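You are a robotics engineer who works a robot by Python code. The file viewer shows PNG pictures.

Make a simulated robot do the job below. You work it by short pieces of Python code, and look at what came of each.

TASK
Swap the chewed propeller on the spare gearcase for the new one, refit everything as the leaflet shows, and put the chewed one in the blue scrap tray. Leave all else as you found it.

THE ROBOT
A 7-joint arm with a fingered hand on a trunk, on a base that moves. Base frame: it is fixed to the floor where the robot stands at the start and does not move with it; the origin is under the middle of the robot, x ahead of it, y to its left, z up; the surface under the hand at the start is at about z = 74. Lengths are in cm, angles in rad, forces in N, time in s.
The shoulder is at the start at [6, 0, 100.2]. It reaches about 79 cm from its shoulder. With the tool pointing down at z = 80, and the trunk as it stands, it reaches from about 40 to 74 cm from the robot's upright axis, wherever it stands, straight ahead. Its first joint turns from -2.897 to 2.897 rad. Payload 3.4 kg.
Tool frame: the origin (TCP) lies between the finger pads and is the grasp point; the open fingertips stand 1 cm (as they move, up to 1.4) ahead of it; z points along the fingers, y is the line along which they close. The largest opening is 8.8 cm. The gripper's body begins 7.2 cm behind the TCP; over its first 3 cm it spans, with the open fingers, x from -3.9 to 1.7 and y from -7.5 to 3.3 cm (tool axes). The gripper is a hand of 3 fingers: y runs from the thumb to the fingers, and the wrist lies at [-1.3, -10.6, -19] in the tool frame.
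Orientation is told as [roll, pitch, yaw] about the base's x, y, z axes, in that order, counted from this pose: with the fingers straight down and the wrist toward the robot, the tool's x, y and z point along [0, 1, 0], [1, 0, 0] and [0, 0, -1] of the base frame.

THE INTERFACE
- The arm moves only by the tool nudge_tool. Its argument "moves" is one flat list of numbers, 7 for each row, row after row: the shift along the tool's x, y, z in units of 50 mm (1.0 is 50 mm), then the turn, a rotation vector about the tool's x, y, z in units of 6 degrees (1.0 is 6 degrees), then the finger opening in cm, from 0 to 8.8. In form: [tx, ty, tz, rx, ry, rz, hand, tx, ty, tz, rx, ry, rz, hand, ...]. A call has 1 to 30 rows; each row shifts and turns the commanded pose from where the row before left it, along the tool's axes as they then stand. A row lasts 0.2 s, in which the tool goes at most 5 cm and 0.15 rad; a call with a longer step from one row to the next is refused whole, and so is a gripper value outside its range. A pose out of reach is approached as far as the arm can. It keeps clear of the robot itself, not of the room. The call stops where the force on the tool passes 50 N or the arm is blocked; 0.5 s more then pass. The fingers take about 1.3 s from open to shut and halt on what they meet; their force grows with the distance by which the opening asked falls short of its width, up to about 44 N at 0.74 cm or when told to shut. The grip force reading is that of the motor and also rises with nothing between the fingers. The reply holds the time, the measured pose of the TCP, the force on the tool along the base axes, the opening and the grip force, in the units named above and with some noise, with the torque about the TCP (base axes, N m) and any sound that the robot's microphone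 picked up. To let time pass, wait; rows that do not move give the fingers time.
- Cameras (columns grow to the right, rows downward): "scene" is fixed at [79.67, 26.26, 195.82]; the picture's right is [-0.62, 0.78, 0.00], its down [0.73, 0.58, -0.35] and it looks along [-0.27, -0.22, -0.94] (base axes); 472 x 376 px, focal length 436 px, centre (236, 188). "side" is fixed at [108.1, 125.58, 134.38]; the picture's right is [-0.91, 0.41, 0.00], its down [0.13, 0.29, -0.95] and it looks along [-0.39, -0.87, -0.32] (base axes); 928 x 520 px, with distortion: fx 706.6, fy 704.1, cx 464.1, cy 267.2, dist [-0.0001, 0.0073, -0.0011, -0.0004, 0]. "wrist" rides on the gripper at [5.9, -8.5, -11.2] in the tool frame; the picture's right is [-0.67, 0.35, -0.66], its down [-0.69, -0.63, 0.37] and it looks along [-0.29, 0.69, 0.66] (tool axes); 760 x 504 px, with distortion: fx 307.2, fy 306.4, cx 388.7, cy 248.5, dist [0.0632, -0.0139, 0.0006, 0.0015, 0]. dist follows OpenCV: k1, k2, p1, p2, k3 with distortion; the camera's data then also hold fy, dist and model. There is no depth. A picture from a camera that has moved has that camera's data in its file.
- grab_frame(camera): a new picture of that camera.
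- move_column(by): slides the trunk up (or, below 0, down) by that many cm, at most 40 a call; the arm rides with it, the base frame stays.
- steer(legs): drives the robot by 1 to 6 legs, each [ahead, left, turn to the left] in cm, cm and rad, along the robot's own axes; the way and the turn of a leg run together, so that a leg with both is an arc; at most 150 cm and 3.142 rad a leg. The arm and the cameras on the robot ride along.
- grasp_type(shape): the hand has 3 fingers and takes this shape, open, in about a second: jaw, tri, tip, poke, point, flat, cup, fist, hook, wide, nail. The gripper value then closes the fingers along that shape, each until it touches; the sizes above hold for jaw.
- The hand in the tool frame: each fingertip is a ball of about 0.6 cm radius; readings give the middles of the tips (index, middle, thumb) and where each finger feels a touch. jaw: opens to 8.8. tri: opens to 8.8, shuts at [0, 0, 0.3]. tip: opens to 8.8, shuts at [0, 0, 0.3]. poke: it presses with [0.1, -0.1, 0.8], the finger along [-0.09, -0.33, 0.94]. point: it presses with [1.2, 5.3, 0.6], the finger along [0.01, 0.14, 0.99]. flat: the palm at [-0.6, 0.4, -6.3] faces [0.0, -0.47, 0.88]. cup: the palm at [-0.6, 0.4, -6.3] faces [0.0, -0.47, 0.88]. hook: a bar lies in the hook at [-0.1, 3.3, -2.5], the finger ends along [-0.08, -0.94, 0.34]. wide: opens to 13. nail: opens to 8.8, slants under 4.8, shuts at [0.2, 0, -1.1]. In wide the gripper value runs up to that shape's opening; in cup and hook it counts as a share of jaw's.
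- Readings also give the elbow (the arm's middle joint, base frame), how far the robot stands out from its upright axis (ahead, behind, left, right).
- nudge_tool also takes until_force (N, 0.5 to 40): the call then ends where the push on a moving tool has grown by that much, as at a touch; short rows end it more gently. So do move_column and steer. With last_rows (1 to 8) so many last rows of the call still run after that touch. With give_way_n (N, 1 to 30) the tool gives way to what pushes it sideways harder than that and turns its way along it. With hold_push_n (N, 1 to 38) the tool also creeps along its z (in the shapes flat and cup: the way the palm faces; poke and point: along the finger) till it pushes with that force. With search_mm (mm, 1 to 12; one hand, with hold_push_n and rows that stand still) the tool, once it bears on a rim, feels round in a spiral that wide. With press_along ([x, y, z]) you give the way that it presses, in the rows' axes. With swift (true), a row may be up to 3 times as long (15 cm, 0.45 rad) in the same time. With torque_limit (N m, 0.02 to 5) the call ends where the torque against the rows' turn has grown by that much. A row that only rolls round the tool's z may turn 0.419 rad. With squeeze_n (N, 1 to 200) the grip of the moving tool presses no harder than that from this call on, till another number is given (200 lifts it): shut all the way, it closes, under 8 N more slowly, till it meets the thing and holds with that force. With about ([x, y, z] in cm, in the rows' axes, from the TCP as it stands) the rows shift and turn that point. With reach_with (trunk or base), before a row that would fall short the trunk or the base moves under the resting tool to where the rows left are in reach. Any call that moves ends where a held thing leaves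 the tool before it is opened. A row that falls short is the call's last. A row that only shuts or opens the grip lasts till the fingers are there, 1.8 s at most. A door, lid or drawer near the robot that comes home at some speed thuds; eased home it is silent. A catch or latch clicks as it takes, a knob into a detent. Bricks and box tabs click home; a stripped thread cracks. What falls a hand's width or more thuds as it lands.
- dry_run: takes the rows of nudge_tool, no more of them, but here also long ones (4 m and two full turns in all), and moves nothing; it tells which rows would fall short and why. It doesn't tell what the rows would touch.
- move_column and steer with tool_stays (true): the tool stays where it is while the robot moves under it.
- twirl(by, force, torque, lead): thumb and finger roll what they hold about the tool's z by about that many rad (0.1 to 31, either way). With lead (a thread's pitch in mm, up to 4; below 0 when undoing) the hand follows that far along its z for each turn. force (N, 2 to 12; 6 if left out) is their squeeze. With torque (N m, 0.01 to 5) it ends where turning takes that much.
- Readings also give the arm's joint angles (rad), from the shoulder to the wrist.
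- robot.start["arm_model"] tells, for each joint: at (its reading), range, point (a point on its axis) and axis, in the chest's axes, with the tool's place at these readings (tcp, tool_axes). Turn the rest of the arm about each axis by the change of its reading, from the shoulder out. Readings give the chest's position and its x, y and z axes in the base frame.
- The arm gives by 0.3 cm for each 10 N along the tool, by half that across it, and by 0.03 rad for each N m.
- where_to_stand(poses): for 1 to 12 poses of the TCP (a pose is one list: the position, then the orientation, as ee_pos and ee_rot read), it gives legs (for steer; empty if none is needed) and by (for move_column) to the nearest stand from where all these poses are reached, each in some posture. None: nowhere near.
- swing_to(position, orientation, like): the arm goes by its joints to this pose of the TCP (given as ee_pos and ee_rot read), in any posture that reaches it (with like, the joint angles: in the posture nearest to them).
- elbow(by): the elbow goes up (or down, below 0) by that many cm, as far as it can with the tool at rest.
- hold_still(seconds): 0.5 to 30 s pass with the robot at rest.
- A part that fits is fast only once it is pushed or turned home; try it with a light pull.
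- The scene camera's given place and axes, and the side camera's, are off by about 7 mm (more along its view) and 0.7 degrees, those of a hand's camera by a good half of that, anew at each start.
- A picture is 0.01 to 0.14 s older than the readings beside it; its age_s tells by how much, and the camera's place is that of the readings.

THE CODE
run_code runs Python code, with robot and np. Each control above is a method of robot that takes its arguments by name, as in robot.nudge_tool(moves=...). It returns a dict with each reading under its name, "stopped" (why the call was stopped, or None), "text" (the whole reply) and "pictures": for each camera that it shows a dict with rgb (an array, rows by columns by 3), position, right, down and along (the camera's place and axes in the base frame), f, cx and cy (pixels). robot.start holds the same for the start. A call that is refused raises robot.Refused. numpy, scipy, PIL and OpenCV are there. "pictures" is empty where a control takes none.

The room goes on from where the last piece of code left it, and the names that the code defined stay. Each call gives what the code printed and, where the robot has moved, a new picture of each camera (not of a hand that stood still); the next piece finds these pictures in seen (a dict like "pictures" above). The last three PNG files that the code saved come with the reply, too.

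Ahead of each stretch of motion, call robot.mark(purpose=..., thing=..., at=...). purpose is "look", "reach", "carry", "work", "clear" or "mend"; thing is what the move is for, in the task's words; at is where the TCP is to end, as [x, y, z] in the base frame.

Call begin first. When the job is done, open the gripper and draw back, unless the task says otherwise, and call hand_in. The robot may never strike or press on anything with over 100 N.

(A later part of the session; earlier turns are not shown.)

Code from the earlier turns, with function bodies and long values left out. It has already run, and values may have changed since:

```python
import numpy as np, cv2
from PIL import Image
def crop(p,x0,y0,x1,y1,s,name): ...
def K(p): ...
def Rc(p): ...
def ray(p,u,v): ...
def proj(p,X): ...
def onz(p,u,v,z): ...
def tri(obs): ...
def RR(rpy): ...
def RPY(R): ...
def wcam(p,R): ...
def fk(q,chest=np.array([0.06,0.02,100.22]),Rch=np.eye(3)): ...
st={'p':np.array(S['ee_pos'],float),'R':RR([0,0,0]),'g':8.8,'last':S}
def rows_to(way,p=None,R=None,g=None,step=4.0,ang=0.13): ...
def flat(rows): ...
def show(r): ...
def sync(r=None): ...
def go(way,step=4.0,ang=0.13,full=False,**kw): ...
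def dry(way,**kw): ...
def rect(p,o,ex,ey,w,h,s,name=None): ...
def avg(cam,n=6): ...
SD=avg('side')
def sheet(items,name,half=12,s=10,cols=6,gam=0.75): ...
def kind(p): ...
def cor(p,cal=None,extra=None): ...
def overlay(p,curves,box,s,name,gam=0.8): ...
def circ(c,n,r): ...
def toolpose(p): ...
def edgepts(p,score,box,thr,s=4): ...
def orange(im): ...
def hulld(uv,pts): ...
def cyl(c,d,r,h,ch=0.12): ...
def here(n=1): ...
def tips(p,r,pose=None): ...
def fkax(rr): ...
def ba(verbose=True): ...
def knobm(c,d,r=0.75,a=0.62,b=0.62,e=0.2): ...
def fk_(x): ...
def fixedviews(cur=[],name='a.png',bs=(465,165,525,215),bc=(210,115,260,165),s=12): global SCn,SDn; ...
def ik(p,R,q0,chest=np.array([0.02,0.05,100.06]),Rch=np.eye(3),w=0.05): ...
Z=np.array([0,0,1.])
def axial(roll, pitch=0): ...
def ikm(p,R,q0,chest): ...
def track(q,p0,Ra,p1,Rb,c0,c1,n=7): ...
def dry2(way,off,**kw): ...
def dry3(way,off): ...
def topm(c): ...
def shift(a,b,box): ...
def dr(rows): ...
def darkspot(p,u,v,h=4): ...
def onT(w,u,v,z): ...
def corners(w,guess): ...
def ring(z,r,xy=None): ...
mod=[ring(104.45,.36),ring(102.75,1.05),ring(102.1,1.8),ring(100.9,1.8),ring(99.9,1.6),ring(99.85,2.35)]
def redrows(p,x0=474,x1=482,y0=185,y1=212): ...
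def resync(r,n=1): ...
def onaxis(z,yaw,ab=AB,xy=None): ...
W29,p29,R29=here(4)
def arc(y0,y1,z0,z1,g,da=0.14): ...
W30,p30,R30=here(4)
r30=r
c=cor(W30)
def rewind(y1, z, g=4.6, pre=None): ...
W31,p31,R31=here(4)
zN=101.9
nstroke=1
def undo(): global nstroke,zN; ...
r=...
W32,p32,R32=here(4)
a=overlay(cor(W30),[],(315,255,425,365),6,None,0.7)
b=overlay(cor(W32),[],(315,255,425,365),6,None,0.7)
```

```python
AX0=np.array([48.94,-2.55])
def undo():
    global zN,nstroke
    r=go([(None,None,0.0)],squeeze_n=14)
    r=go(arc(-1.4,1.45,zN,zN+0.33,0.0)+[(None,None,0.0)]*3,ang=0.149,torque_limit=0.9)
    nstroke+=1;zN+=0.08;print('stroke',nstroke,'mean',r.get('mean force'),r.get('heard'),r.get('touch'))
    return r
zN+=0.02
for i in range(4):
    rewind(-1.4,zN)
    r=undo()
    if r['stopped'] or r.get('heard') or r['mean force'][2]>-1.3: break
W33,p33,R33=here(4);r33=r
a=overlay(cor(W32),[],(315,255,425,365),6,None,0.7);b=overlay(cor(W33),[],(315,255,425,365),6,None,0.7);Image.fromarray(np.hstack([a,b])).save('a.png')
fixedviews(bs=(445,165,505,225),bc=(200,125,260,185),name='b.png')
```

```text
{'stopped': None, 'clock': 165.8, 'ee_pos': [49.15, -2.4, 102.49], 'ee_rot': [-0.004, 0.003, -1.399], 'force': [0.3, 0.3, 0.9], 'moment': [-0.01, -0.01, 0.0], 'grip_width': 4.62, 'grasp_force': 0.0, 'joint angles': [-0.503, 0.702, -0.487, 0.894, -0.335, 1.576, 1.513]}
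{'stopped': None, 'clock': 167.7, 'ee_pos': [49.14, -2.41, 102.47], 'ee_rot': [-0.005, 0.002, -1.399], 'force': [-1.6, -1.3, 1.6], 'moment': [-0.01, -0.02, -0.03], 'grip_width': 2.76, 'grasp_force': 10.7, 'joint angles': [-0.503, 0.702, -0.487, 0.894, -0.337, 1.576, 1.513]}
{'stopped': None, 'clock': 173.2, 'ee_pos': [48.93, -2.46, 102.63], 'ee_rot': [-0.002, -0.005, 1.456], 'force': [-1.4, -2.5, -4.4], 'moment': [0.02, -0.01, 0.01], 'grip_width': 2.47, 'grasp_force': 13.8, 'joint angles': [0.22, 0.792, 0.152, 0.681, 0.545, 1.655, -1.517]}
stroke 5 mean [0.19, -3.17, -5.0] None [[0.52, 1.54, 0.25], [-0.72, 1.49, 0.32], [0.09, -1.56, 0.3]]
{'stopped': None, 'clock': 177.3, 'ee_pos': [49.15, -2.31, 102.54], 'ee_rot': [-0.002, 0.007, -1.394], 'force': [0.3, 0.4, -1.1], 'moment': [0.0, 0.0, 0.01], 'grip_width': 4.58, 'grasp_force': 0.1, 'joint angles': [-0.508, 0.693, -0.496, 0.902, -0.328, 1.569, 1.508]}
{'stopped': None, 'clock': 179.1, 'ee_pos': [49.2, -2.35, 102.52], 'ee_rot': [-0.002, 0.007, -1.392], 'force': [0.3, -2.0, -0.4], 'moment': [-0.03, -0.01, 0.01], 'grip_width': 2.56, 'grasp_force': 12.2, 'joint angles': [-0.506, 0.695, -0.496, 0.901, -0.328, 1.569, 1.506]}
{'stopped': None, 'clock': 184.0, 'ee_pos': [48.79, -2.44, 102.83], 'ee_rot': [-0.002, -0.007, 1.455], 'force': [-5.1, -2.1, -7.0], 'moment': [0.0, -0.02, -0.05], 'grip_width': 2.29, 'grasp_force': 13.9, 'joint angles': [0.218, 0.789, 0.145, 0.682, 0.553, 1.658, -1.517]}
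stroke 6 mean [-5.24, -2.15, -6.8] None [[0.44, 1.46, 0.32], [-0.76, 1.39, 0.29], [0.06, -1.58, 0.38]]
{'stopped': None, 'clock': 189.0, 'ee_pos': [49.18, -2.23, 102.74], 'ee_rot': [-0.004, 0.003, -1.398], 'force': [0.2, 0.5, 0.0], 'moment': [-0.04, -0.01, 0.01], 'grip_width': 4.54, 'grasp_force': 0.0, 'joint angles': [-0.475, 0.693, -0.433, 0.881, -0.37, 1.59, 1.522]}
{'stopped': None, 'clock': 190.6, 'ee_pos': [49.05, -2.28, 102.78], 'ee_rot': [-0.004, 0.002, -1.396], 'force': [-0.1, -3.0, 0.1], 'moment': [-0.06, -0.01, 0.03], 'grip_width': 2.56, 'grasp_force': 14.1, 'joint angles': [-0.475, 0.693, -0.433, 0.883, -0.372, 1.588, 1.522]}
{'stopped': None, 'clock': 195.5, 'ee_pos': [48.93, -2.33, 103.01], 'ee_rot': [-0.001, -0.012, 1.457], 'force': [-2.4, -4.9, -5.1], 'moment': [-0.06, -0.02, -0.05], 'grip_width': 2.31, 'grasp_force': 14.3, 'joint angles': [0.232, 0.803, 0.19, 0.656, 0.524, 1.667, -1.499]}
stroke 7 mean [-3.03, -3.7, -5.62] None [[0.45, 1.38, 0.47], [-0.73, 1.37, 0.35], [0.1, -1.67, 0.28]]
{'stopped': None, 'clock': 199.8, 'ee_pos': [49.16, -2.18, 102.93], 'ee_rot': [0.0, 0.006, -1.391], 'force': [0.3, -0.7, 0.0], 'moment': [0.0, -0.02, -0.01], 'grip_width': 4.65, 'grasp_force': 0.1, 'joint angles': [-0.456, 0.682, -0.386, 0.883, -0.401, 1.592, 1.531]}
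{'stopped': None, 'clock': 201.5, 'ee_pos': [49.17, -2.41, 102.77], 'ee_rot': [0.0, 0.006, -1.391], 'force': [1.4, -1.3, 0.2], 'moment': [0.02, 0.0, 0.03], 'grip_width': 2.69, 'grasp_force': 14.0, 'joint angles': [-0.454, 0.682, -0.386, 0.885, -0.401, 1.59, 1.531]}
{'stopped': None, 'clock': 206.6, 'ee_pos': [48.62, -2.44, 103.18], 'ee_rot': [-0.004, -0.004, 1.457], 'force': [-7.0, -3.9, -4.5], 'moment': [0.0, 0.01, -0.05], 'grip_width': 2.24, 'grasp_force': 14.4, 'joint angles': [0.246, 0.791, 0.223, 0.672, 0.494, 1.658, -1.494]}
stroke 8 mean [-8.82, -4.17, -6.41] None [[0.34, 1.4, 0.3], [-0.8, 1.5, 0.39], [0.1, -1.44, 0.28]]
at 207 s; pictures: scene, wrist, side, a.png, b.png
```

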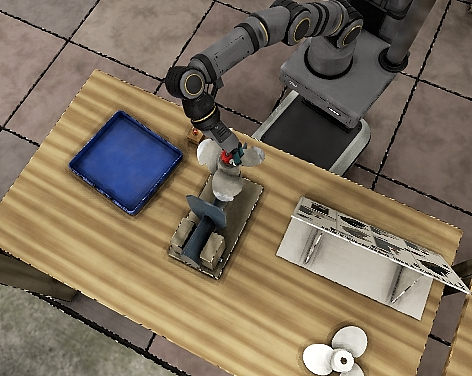

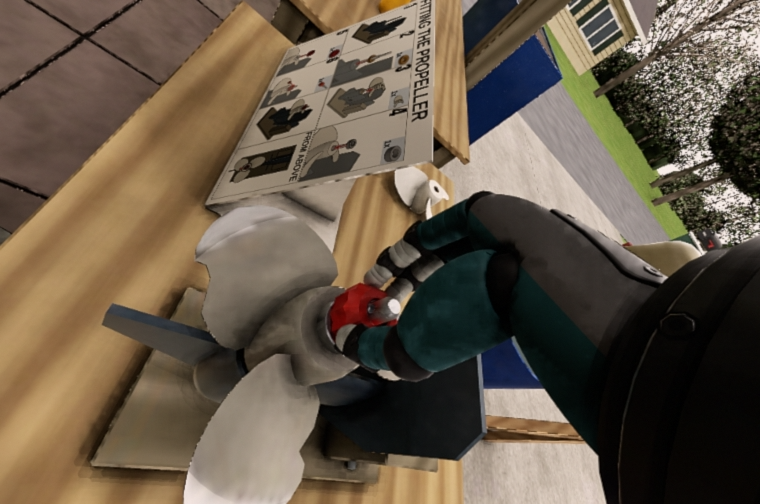

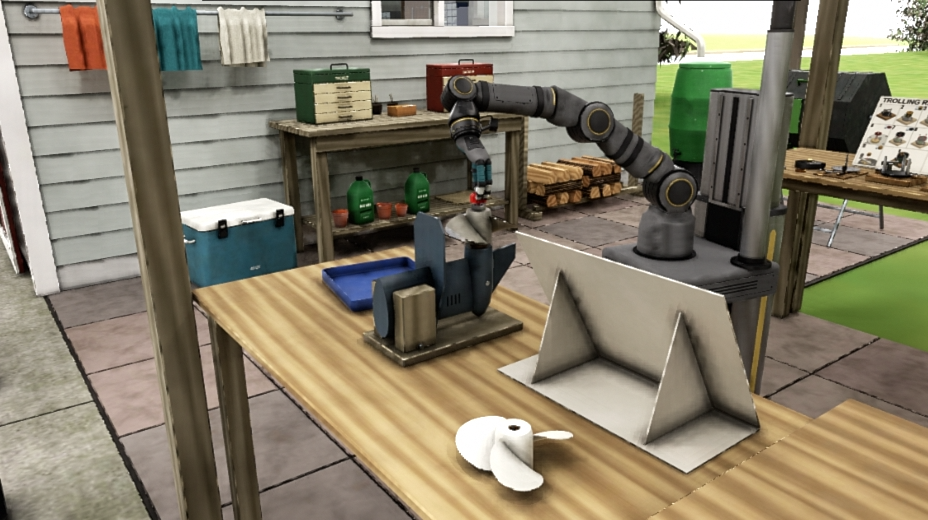

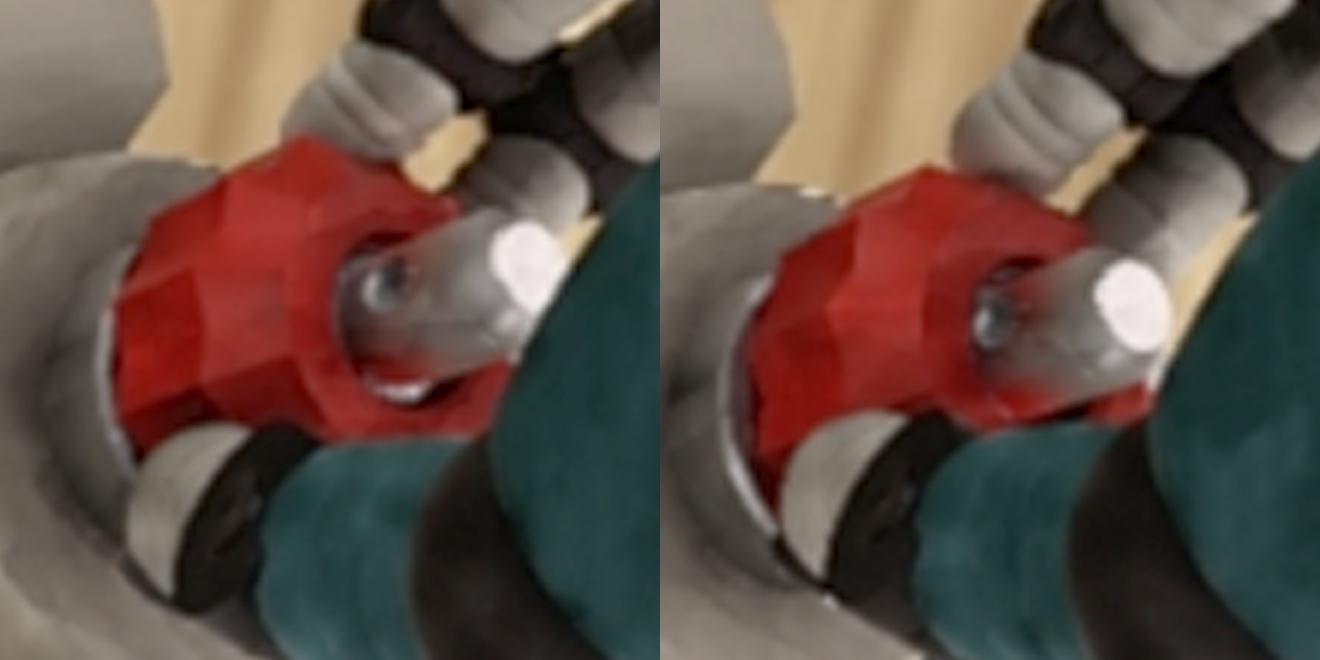

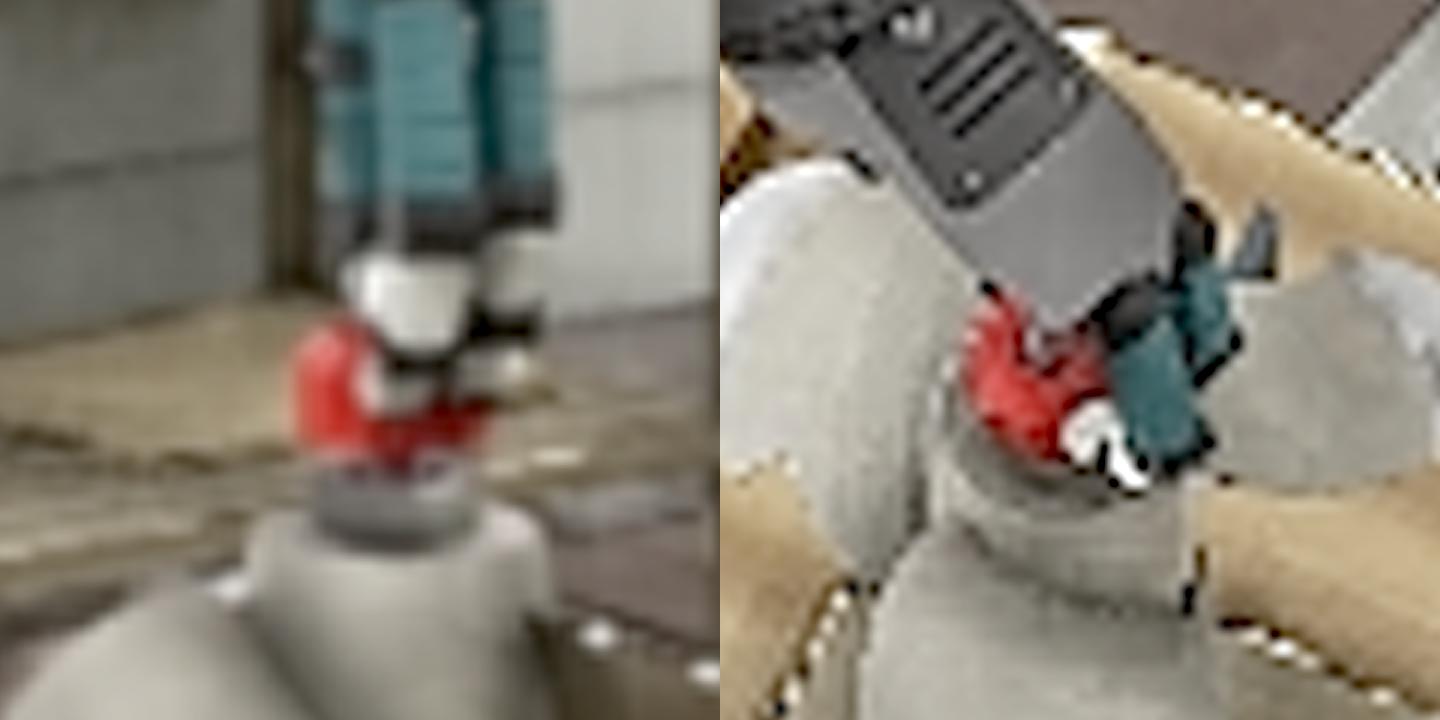

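```python
def nutz():
    s=avg('side',4);return (200.97-redrows(s,472,476,186,212)+REDOFF)*0.213
REDOFF=redrows(SD,472,476,186,212)-200.97
def settle(r,z,yaw):
    resync(r);e=onaxis(z,yaw)-st['p'];print('resync err',e.round(2));return e
zN=102.4
st['p']=(p33+np.array(r33['ee_pos']))/2+np.array([0.1,0.05,0.1])
def undo(r):
    global zN,nstroke
    settle(r,zN,-1.4)
    r=go([(onaxis(zN,-1.4),[0,0,-1.4],3.9),(None,None,0.0)],squeeze_n=14)
    r=go(arc(-1.4,1.45,zN,zN+0.3,0.0)+[(None,None,0.0)]*3,ang=0.149,torque_limit=0.9)
    nstroke+=1;zN+=0.075;print('stroke',nstroke,'mean',r.get('mean force'),r.get('heard'),r.get('touch'))
    return r
for i in range(3):
    r=rewind(-1.4,zN);print('nut up',nutz())
    r=undo(r)
    if r['stopped'] or r.get('heard') or r['mean force'][2]>-1.3: break
W34,p34,R34=here(4);r34=r
a=overlay(cor(W33),[],(315,255,425,365),6,None,0.7);b=overlay(cor(W34),[],(315,255,425,365),6,None,0.7);Image.fromarray(np.hstack([a,b])).save('a.png')
fixedviews(bs=(445,165,505,225),bc=(200,125,260,185),name='b.png')
```

```text
{'stopped': None, 'clock': 210.9, 'ee_pos': [49.16, -2.4, 102.38], 'ee_rot': [-0.001, 0.007, -1.394], 'force': [-0.1, 0.8, 0.3], 'moment': [0.02, 0.04, -0.02], 'grip_width': 4.57, 'grasp_force': 0.0, 'joint angles': [-0.482, 0.688, -0.447, 0.902, -0.36, 1.571, 1.52]}
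nut up 0.6688199999999971
resync err [-0.14 -0.06  0.04]
{'stopped': None, 'clock': 212.7, 'ee_pos': [48.97, -2.39, 102.48], 'ee_rot': [0.003, -0.002, -1.402], 'force': [-0.2, -0.5, 1.1], 'moment': [-0.02, -0.02, -0.03], 'grip_width': 2.71, 'grasp_force': 14.3, 'joint angles': [-0.49, 0.686, -0.45, 0.908, -0.367, 1.573, 1.534]}
{'stopped': None, 'clock': 217.6, 'ee_pos': [48.96, -2.47, 102.66], 'ee_rot': [-0.004, -0.002, 1.452], 'force': [2.2, -2.8, 0.1], 'moment': [0.01, -0.01, -0.01], 'grip_width': 2.54, 'grasp_force': 14.1, 'joint angles': [0.229, 0.784, 0.173, 0.695, 0.527, 1.648, -1.511]}
stroke 9 mean [2.14, -2.13, 0.55] None [[0.41, 1.44, 0.27], [-0.64, 1.44, 0.28], [-0.05, -1.57, 0.23]]
at 218 s; pictures: scene, wrist, side, a.png, b.png
```

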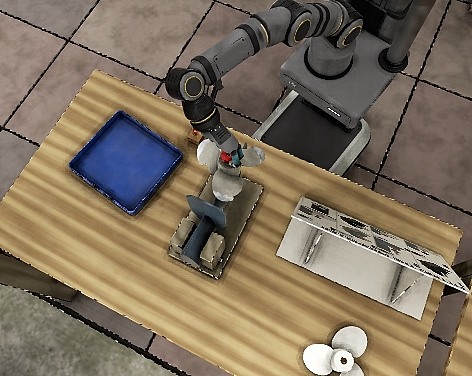

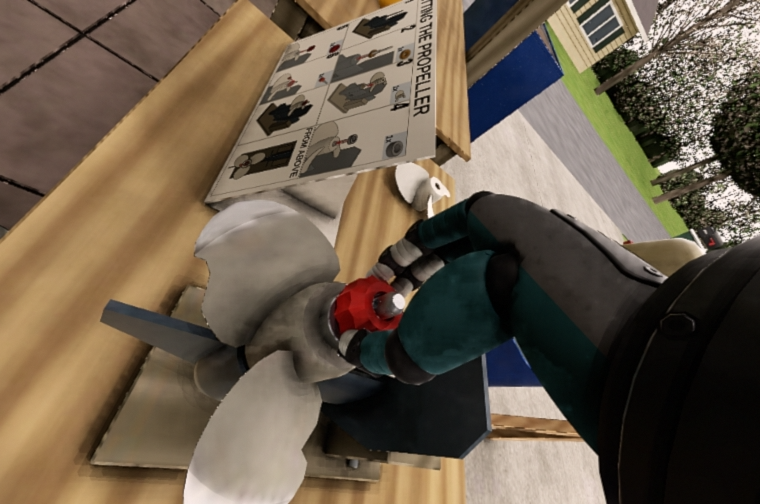

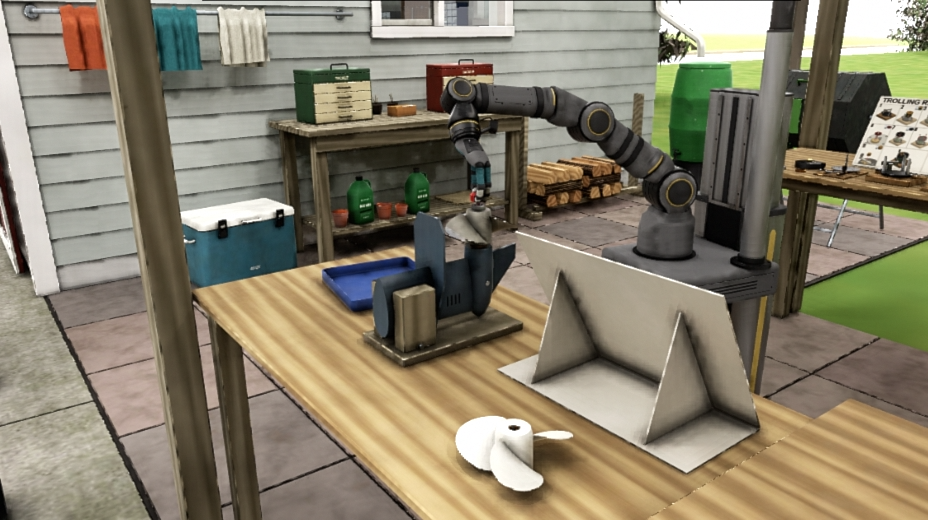

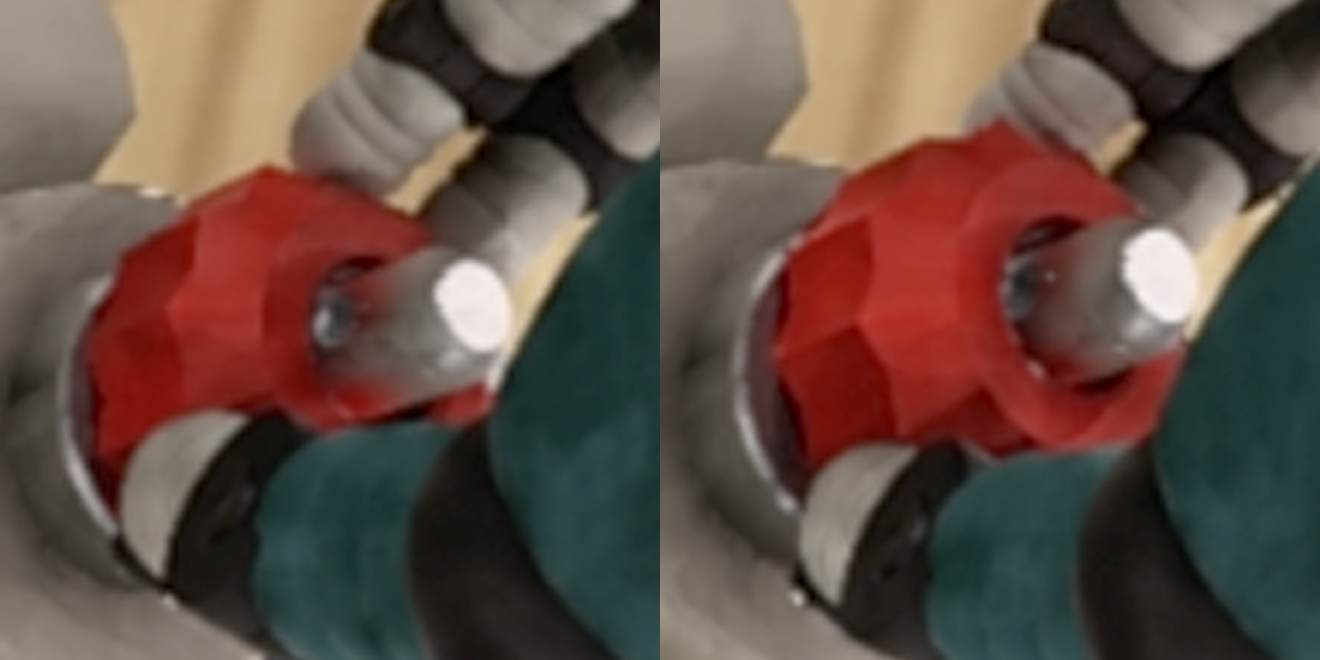

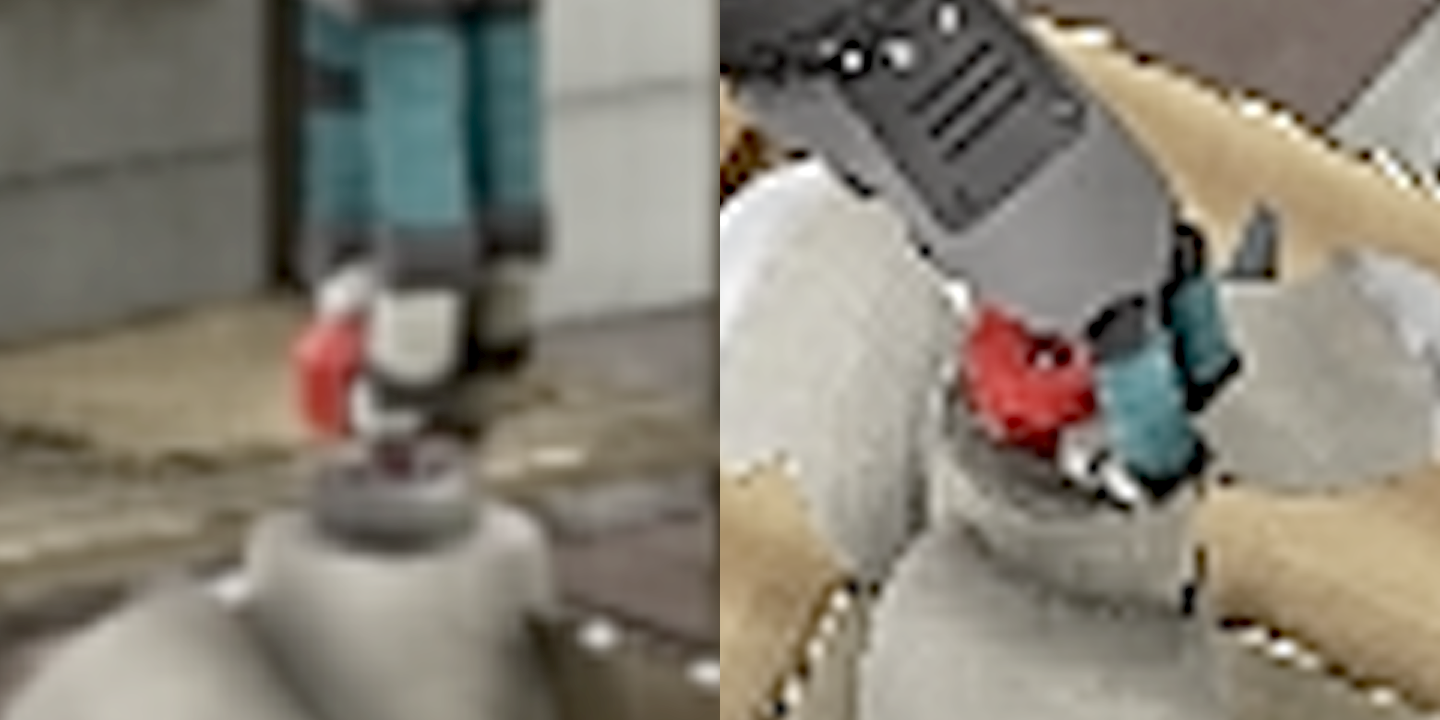

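```python
robot.mark(purpose='carry',thing='red nut',at=[36.5,-14,75.1])
zOff=st['p'][2]
r=go([(st['p']+np.array([0.04,-0.04,0.6]),None,0.0,0.3),(st['p']+np.array([0.04,-0.04,4.2]),None,0.0,0.6)],until_force=6,full=True)
W35,p35,R35=here(4);r35=r;print(p35)
c=cor(W35);overlay(c,[ring(104.45,.36),ring(100.85,1.6),ring(99.9,1.6),ring(99.85,2.35)],(260,250,430,400),7,'a.png',0.7)
fixedviews(bs=(445,160,505,220),bc=(200,115,260,175),name='b.png')
```

```text
clock: 220.3
ee_pos: [48.67, -2.38, 106.24]
ee_rot: [0.002, 0.001, 1.45]
force: [-0.4, 1.0, 0.6]
moment: [0.01, -0.02, 0.01]
grip_width: 2.48
grasp_force: 14.0
shape: jaw
fingertips: [[0.48, 1.88, 0.23], [-0.9, 1.82, 0.27], [0.25, -2.01, 0.19]]
touch: [[0.47, 1.63, 0.28], [-0.7, 1.59, 0.29], [0.09, -1.62, 0.19]]
joint angles: [0.182, 0.983, 0.171, 0.215, 0.531, 1.881, -1.353]
elbow: [21.4, -8.54, 110.86]
out of reach, approached as far as the arm can: row 9 (row 9: the arm is stretched; short by 0.5 cm and 0.0 rad)
joints allow a turn about the tool's z of: [0.0, 0.0]
trunk travel left (down, up): [-46.4, 12.6]
robot x, y, heading: [-7.93, -4.39, 0.003]
stands out: [61.1, 27.1, 27.9, 27.9]
chest position: [-7.94, -4.98, 99.11]
chest axes: [[1.0, 0.0, -0.0001], [0.0, 1.0, -0.0004], [0.0001, 0.0004, 1.0]]
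[ 48.657  -2.441 106.424]
at 220 s; pictures: scene, wrist, side, a.png, b.png
```

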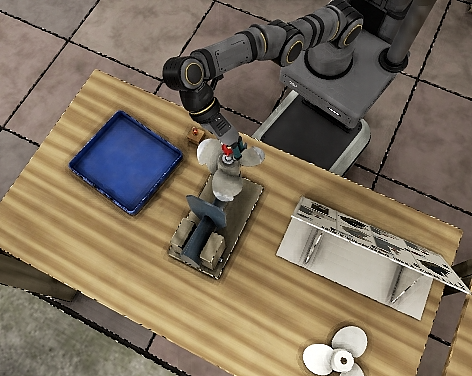

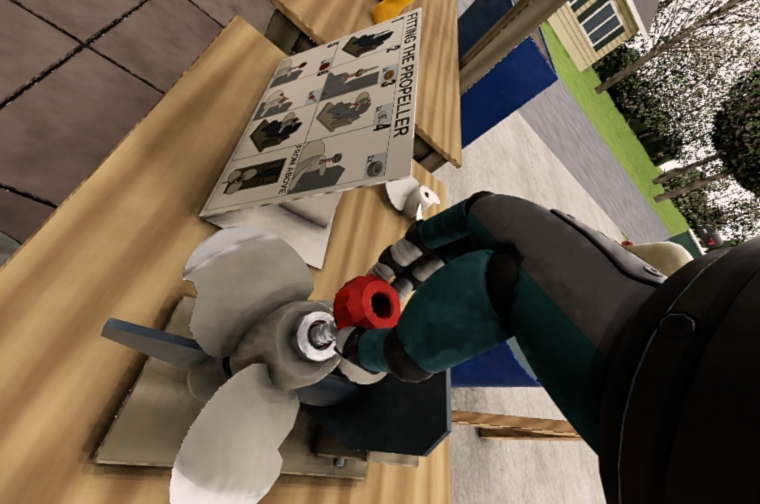

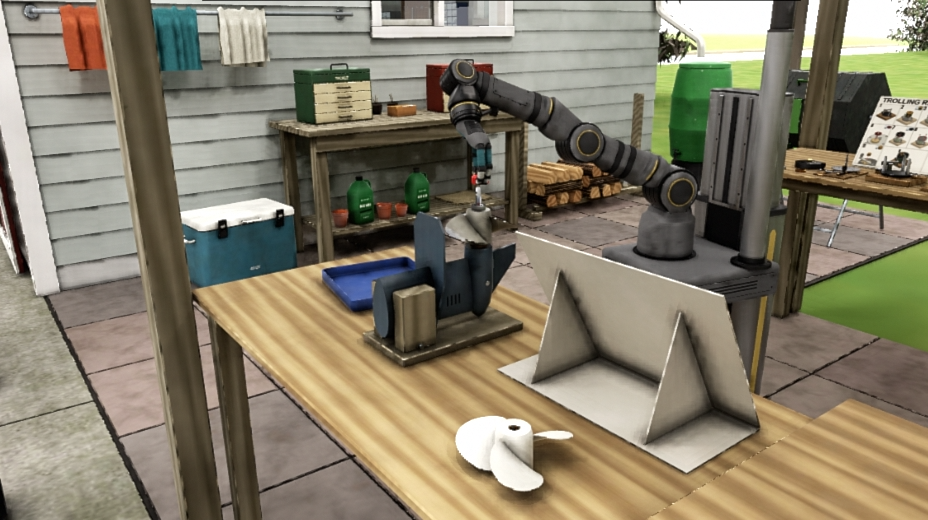

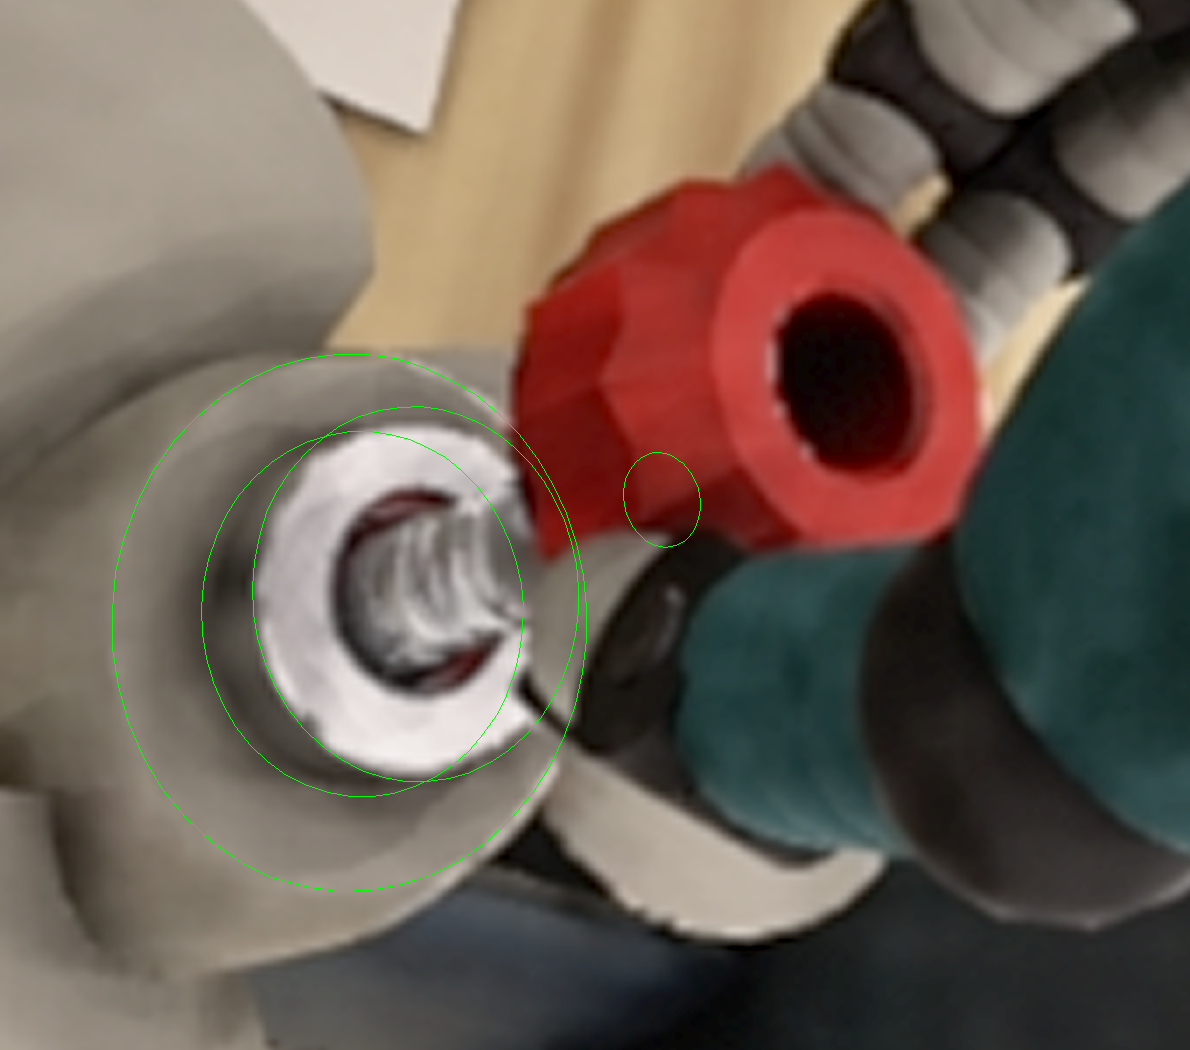

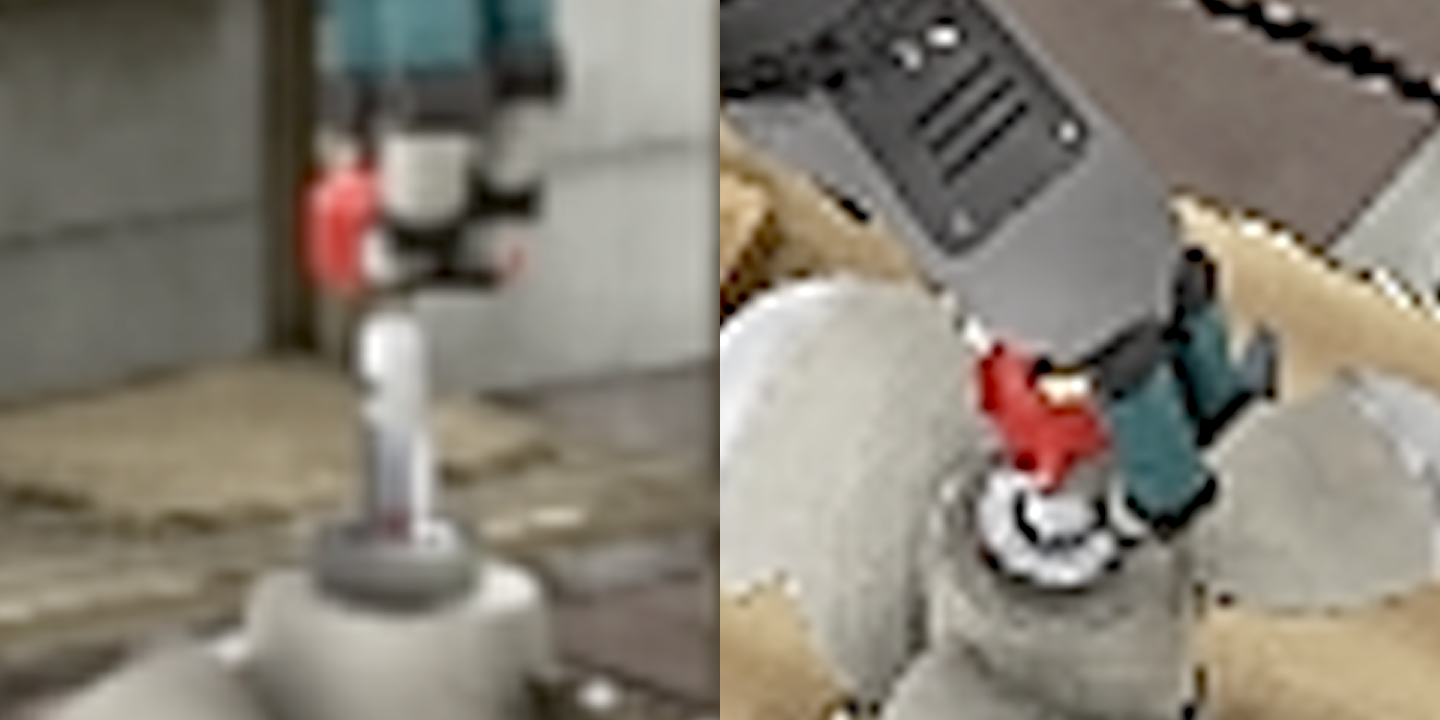

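```python
st['p']=(p35+np.array(r35['ee_pos']))/2;st['R']=RR(r35['ee_rot'])
def safe(way,step=4.0,ang=0.13,**kw):
    rows=rows_to(way,step=step,ang=ang)[0];t=dr(rows)
    if 'every row' not in t: print('NOT RUN',len(rows),t);return None
    return go(way,step=step,ang=ang,**kw)
r=safe([([44,-6,106.5],[0,0,1.1]),([38,-13,102],[0,0,0.5]),([36.8,-14.3,88],[0,0,0]),([36.8,-14.3,76.5],None)])
if r:
    resync(r)
    r=go([([36.8,-14.3,74.4],None,0.0,0.25)],until_force=3,full=True)
    W36,p36,R36=here(4);r36=r;print(p36)
    overlay(cor(W36),[],(300,240,440,380),7,'a.png',0.7)
```

```text
{'stopped': None, 'clock': 224.1, 'ee_pos': [36.78, -14.5, 76.56], 'ee_rot': [0.0, -0.001, 0.003], 'force': [-0.3, -0.1, -0.6], 'moment': [-0.02, -0.01, -0.01], 'grip_width': 2.49, 'grasp_force': 14.1, 'joint angles': [0.408, 0.401, 0.04, 2.281, 2.182, 0.257, -2.512]}
clock: 226.3
ee_pos: [36.75, -14.29, 75.04]
ee_rot: [0.0, -0.001, 0.003]
force: [0.1, -0.7, 1.6]
moment: [-0.04, 0.0, 0.04]
grip_width: 2.55
grasp_force: 13.6
shape: jaw
fingertips: [[0.48, 1.88, 0.23], [-0.9, 1.82, 0.27], [-0.11, -1.9, 0.12]]
touch: [[0.48, 1.64, 0.31], [-0.65, 1.5, 0.32], [0.01, -1.54, 0.29]]
joint angles: [0.325, 0.457, -0.037, 2.278, 2.307, 0.309, -2.615]
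elbow: [11.97, -9.96, 121.09]
joints allow a turn about the tool's z of: [6.283, -3.491]
trunk travel left (down, up): [-46.6, 12.4]
robot x, y, heading: [-7.93, -4.4, 0.003]
stands out: [49.7, 27.1, 27.9, 27.9]
chest position: [-7.91, -5.01, 99.32]
chest axes: [[1.0, -0.0001, 0.0004], [0.0001, 1.0, -0.0003], [-0.0004, 0.0003, 1.0]]
stopped in row 9: the force on the tool changed by as much as was asked; the commanded pose now lies on the row's line, as far along as the tool got
[ 36.874 -14.302  75.052]
at 226 s; pictures: scene, wrist, side, a.png
```

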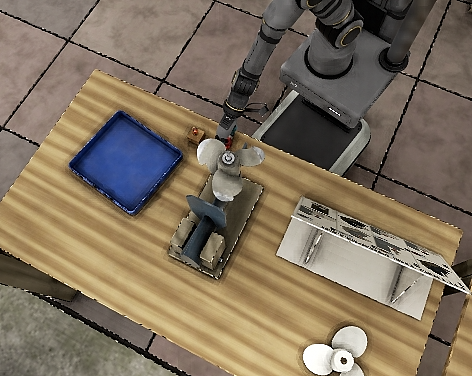

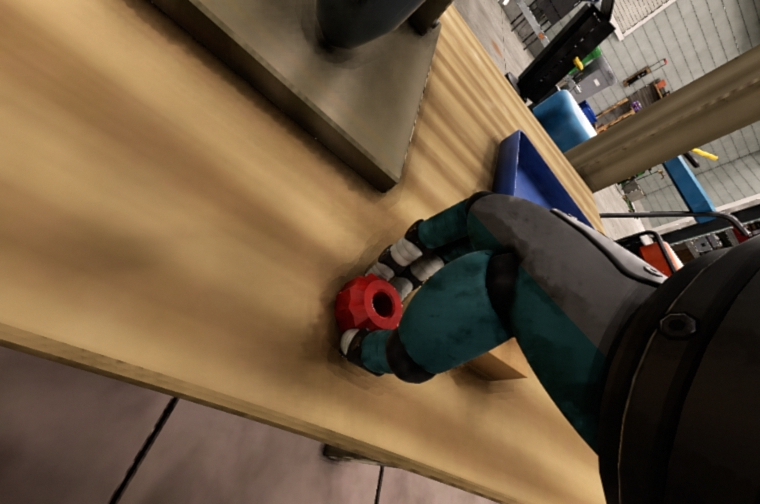

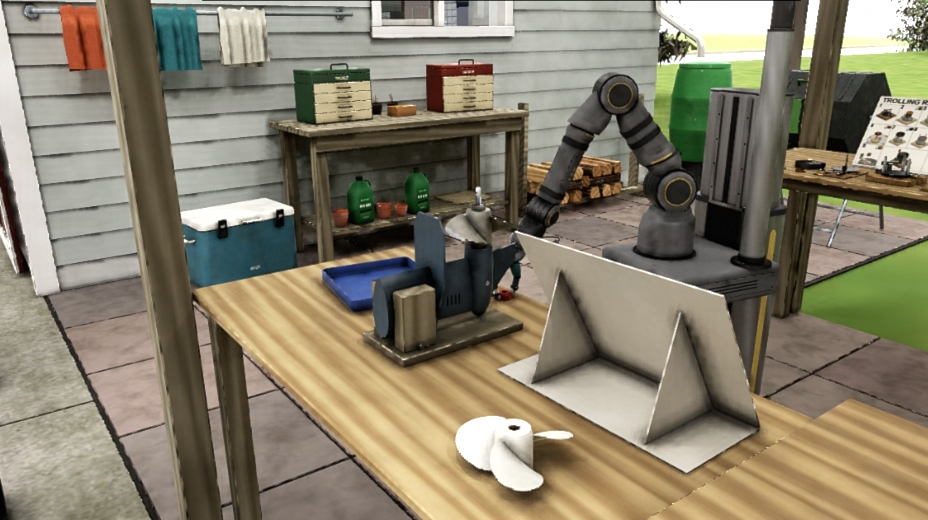

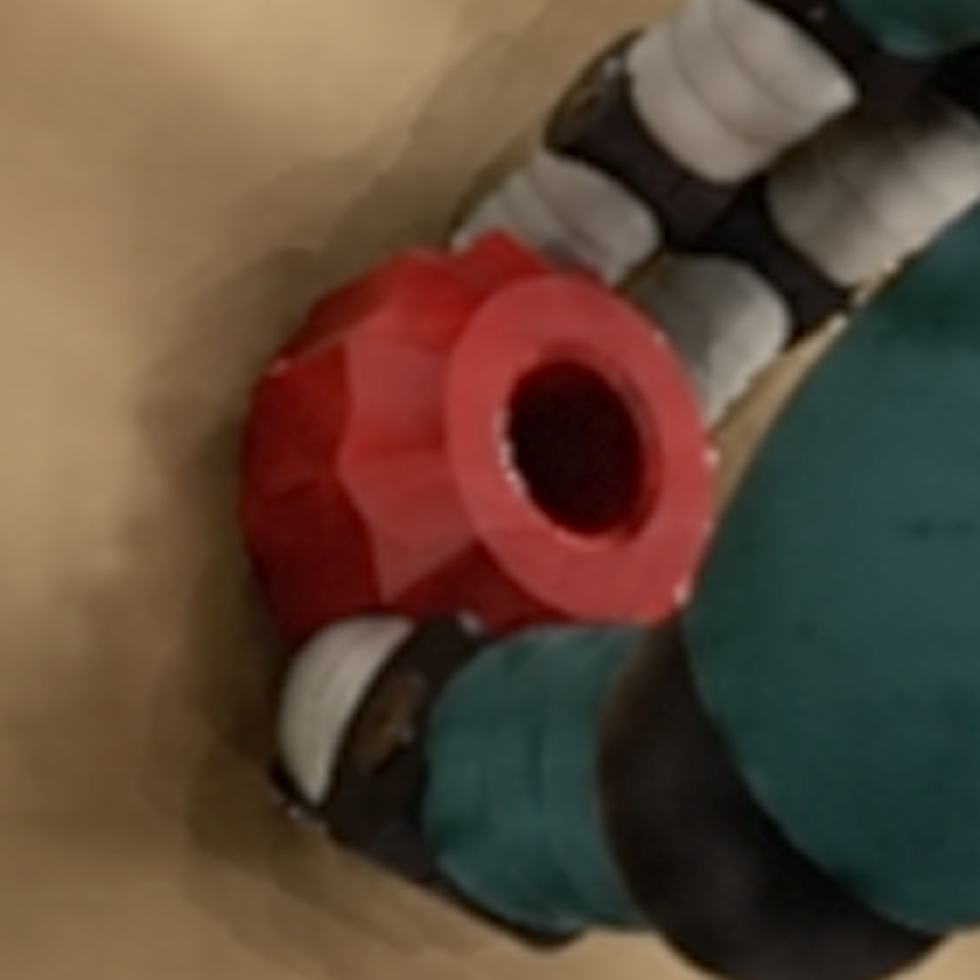

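```python
nutGrip=(p36+np.array(r36['ee_pos']))/2
robot.mark(purpose='clear',thing='red nut',at=[36.8,-14.3,80])
r=go([(st['p']+Z*0.1,None,3.4),(st['p']+Z*0.4,None,4.4),([36.8,-14.3,80],None,4.6)])
W37,p37,R37=here(4);resync(r)
robot.mark(purpose='reach',thing='grey spacer',at=list(onaxis(100.9,0)))
AB=np.array([-0.18,0,0]);AX0=np.array([48.97,-2.53])
r=safe([([37.5,-13,100],[0,0,0],4.6),([44,-6,107],None,4.6),(onaxis(106.3,0),None,4.4),(onaxis(102.5,0),None,4.0)])
W38,p38,R38=here(4);r38=r;print(p38,st['p'])
msp=[ring(104.45,.36),ring(100.85,1.5),ring(99.85,1.5),ring(99.85,2.3)]
c=cor(W38);overlay(c,msp+tips(c,r38,(p38,R38)),(280,230,450,400),6,'a.png',0.7);overlay(cor(W37),[],(250,270,390,400),6,'b.png',0.7);
```

```text
{'stopped': None, 'clock': 228.6, 'ee_pos': [36.86, -14.23, 79.92], 'ee_rot': [0.0, -0.001, 0.003], 'force': [-0.3, 0.0, -0.1], 'moment': [0.01, 0.04, -0.04], 'grip_width': 4.5, 'grasp_force': 0.1, 'joint angles': [0.532, 0.288, 0.18, 2.295, 1.833, 0.18, -2.161]}
{'stopped': None, 'clock': 231.7, 'ee_pos': [48.85, -2.16, 102.48], 'ee_rot': [-0.006, -0.002, 0.002], 'force': [0.0, -0.7, 0.8], 'moment': [0.03, 0.02, 0.0], 'grip_width': 3.94, 'grasp_force': 0.0, 'joint angles': [0.194, 0.23, 0.271, 1.538, -0.141, 0.738, 0.12]}
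[ 48.93   -2.318 102.42 ] [ 48.97  -2.38 102.5 ]
at 232 s; pictures: scene, wrist, side, a.png, b.png
```

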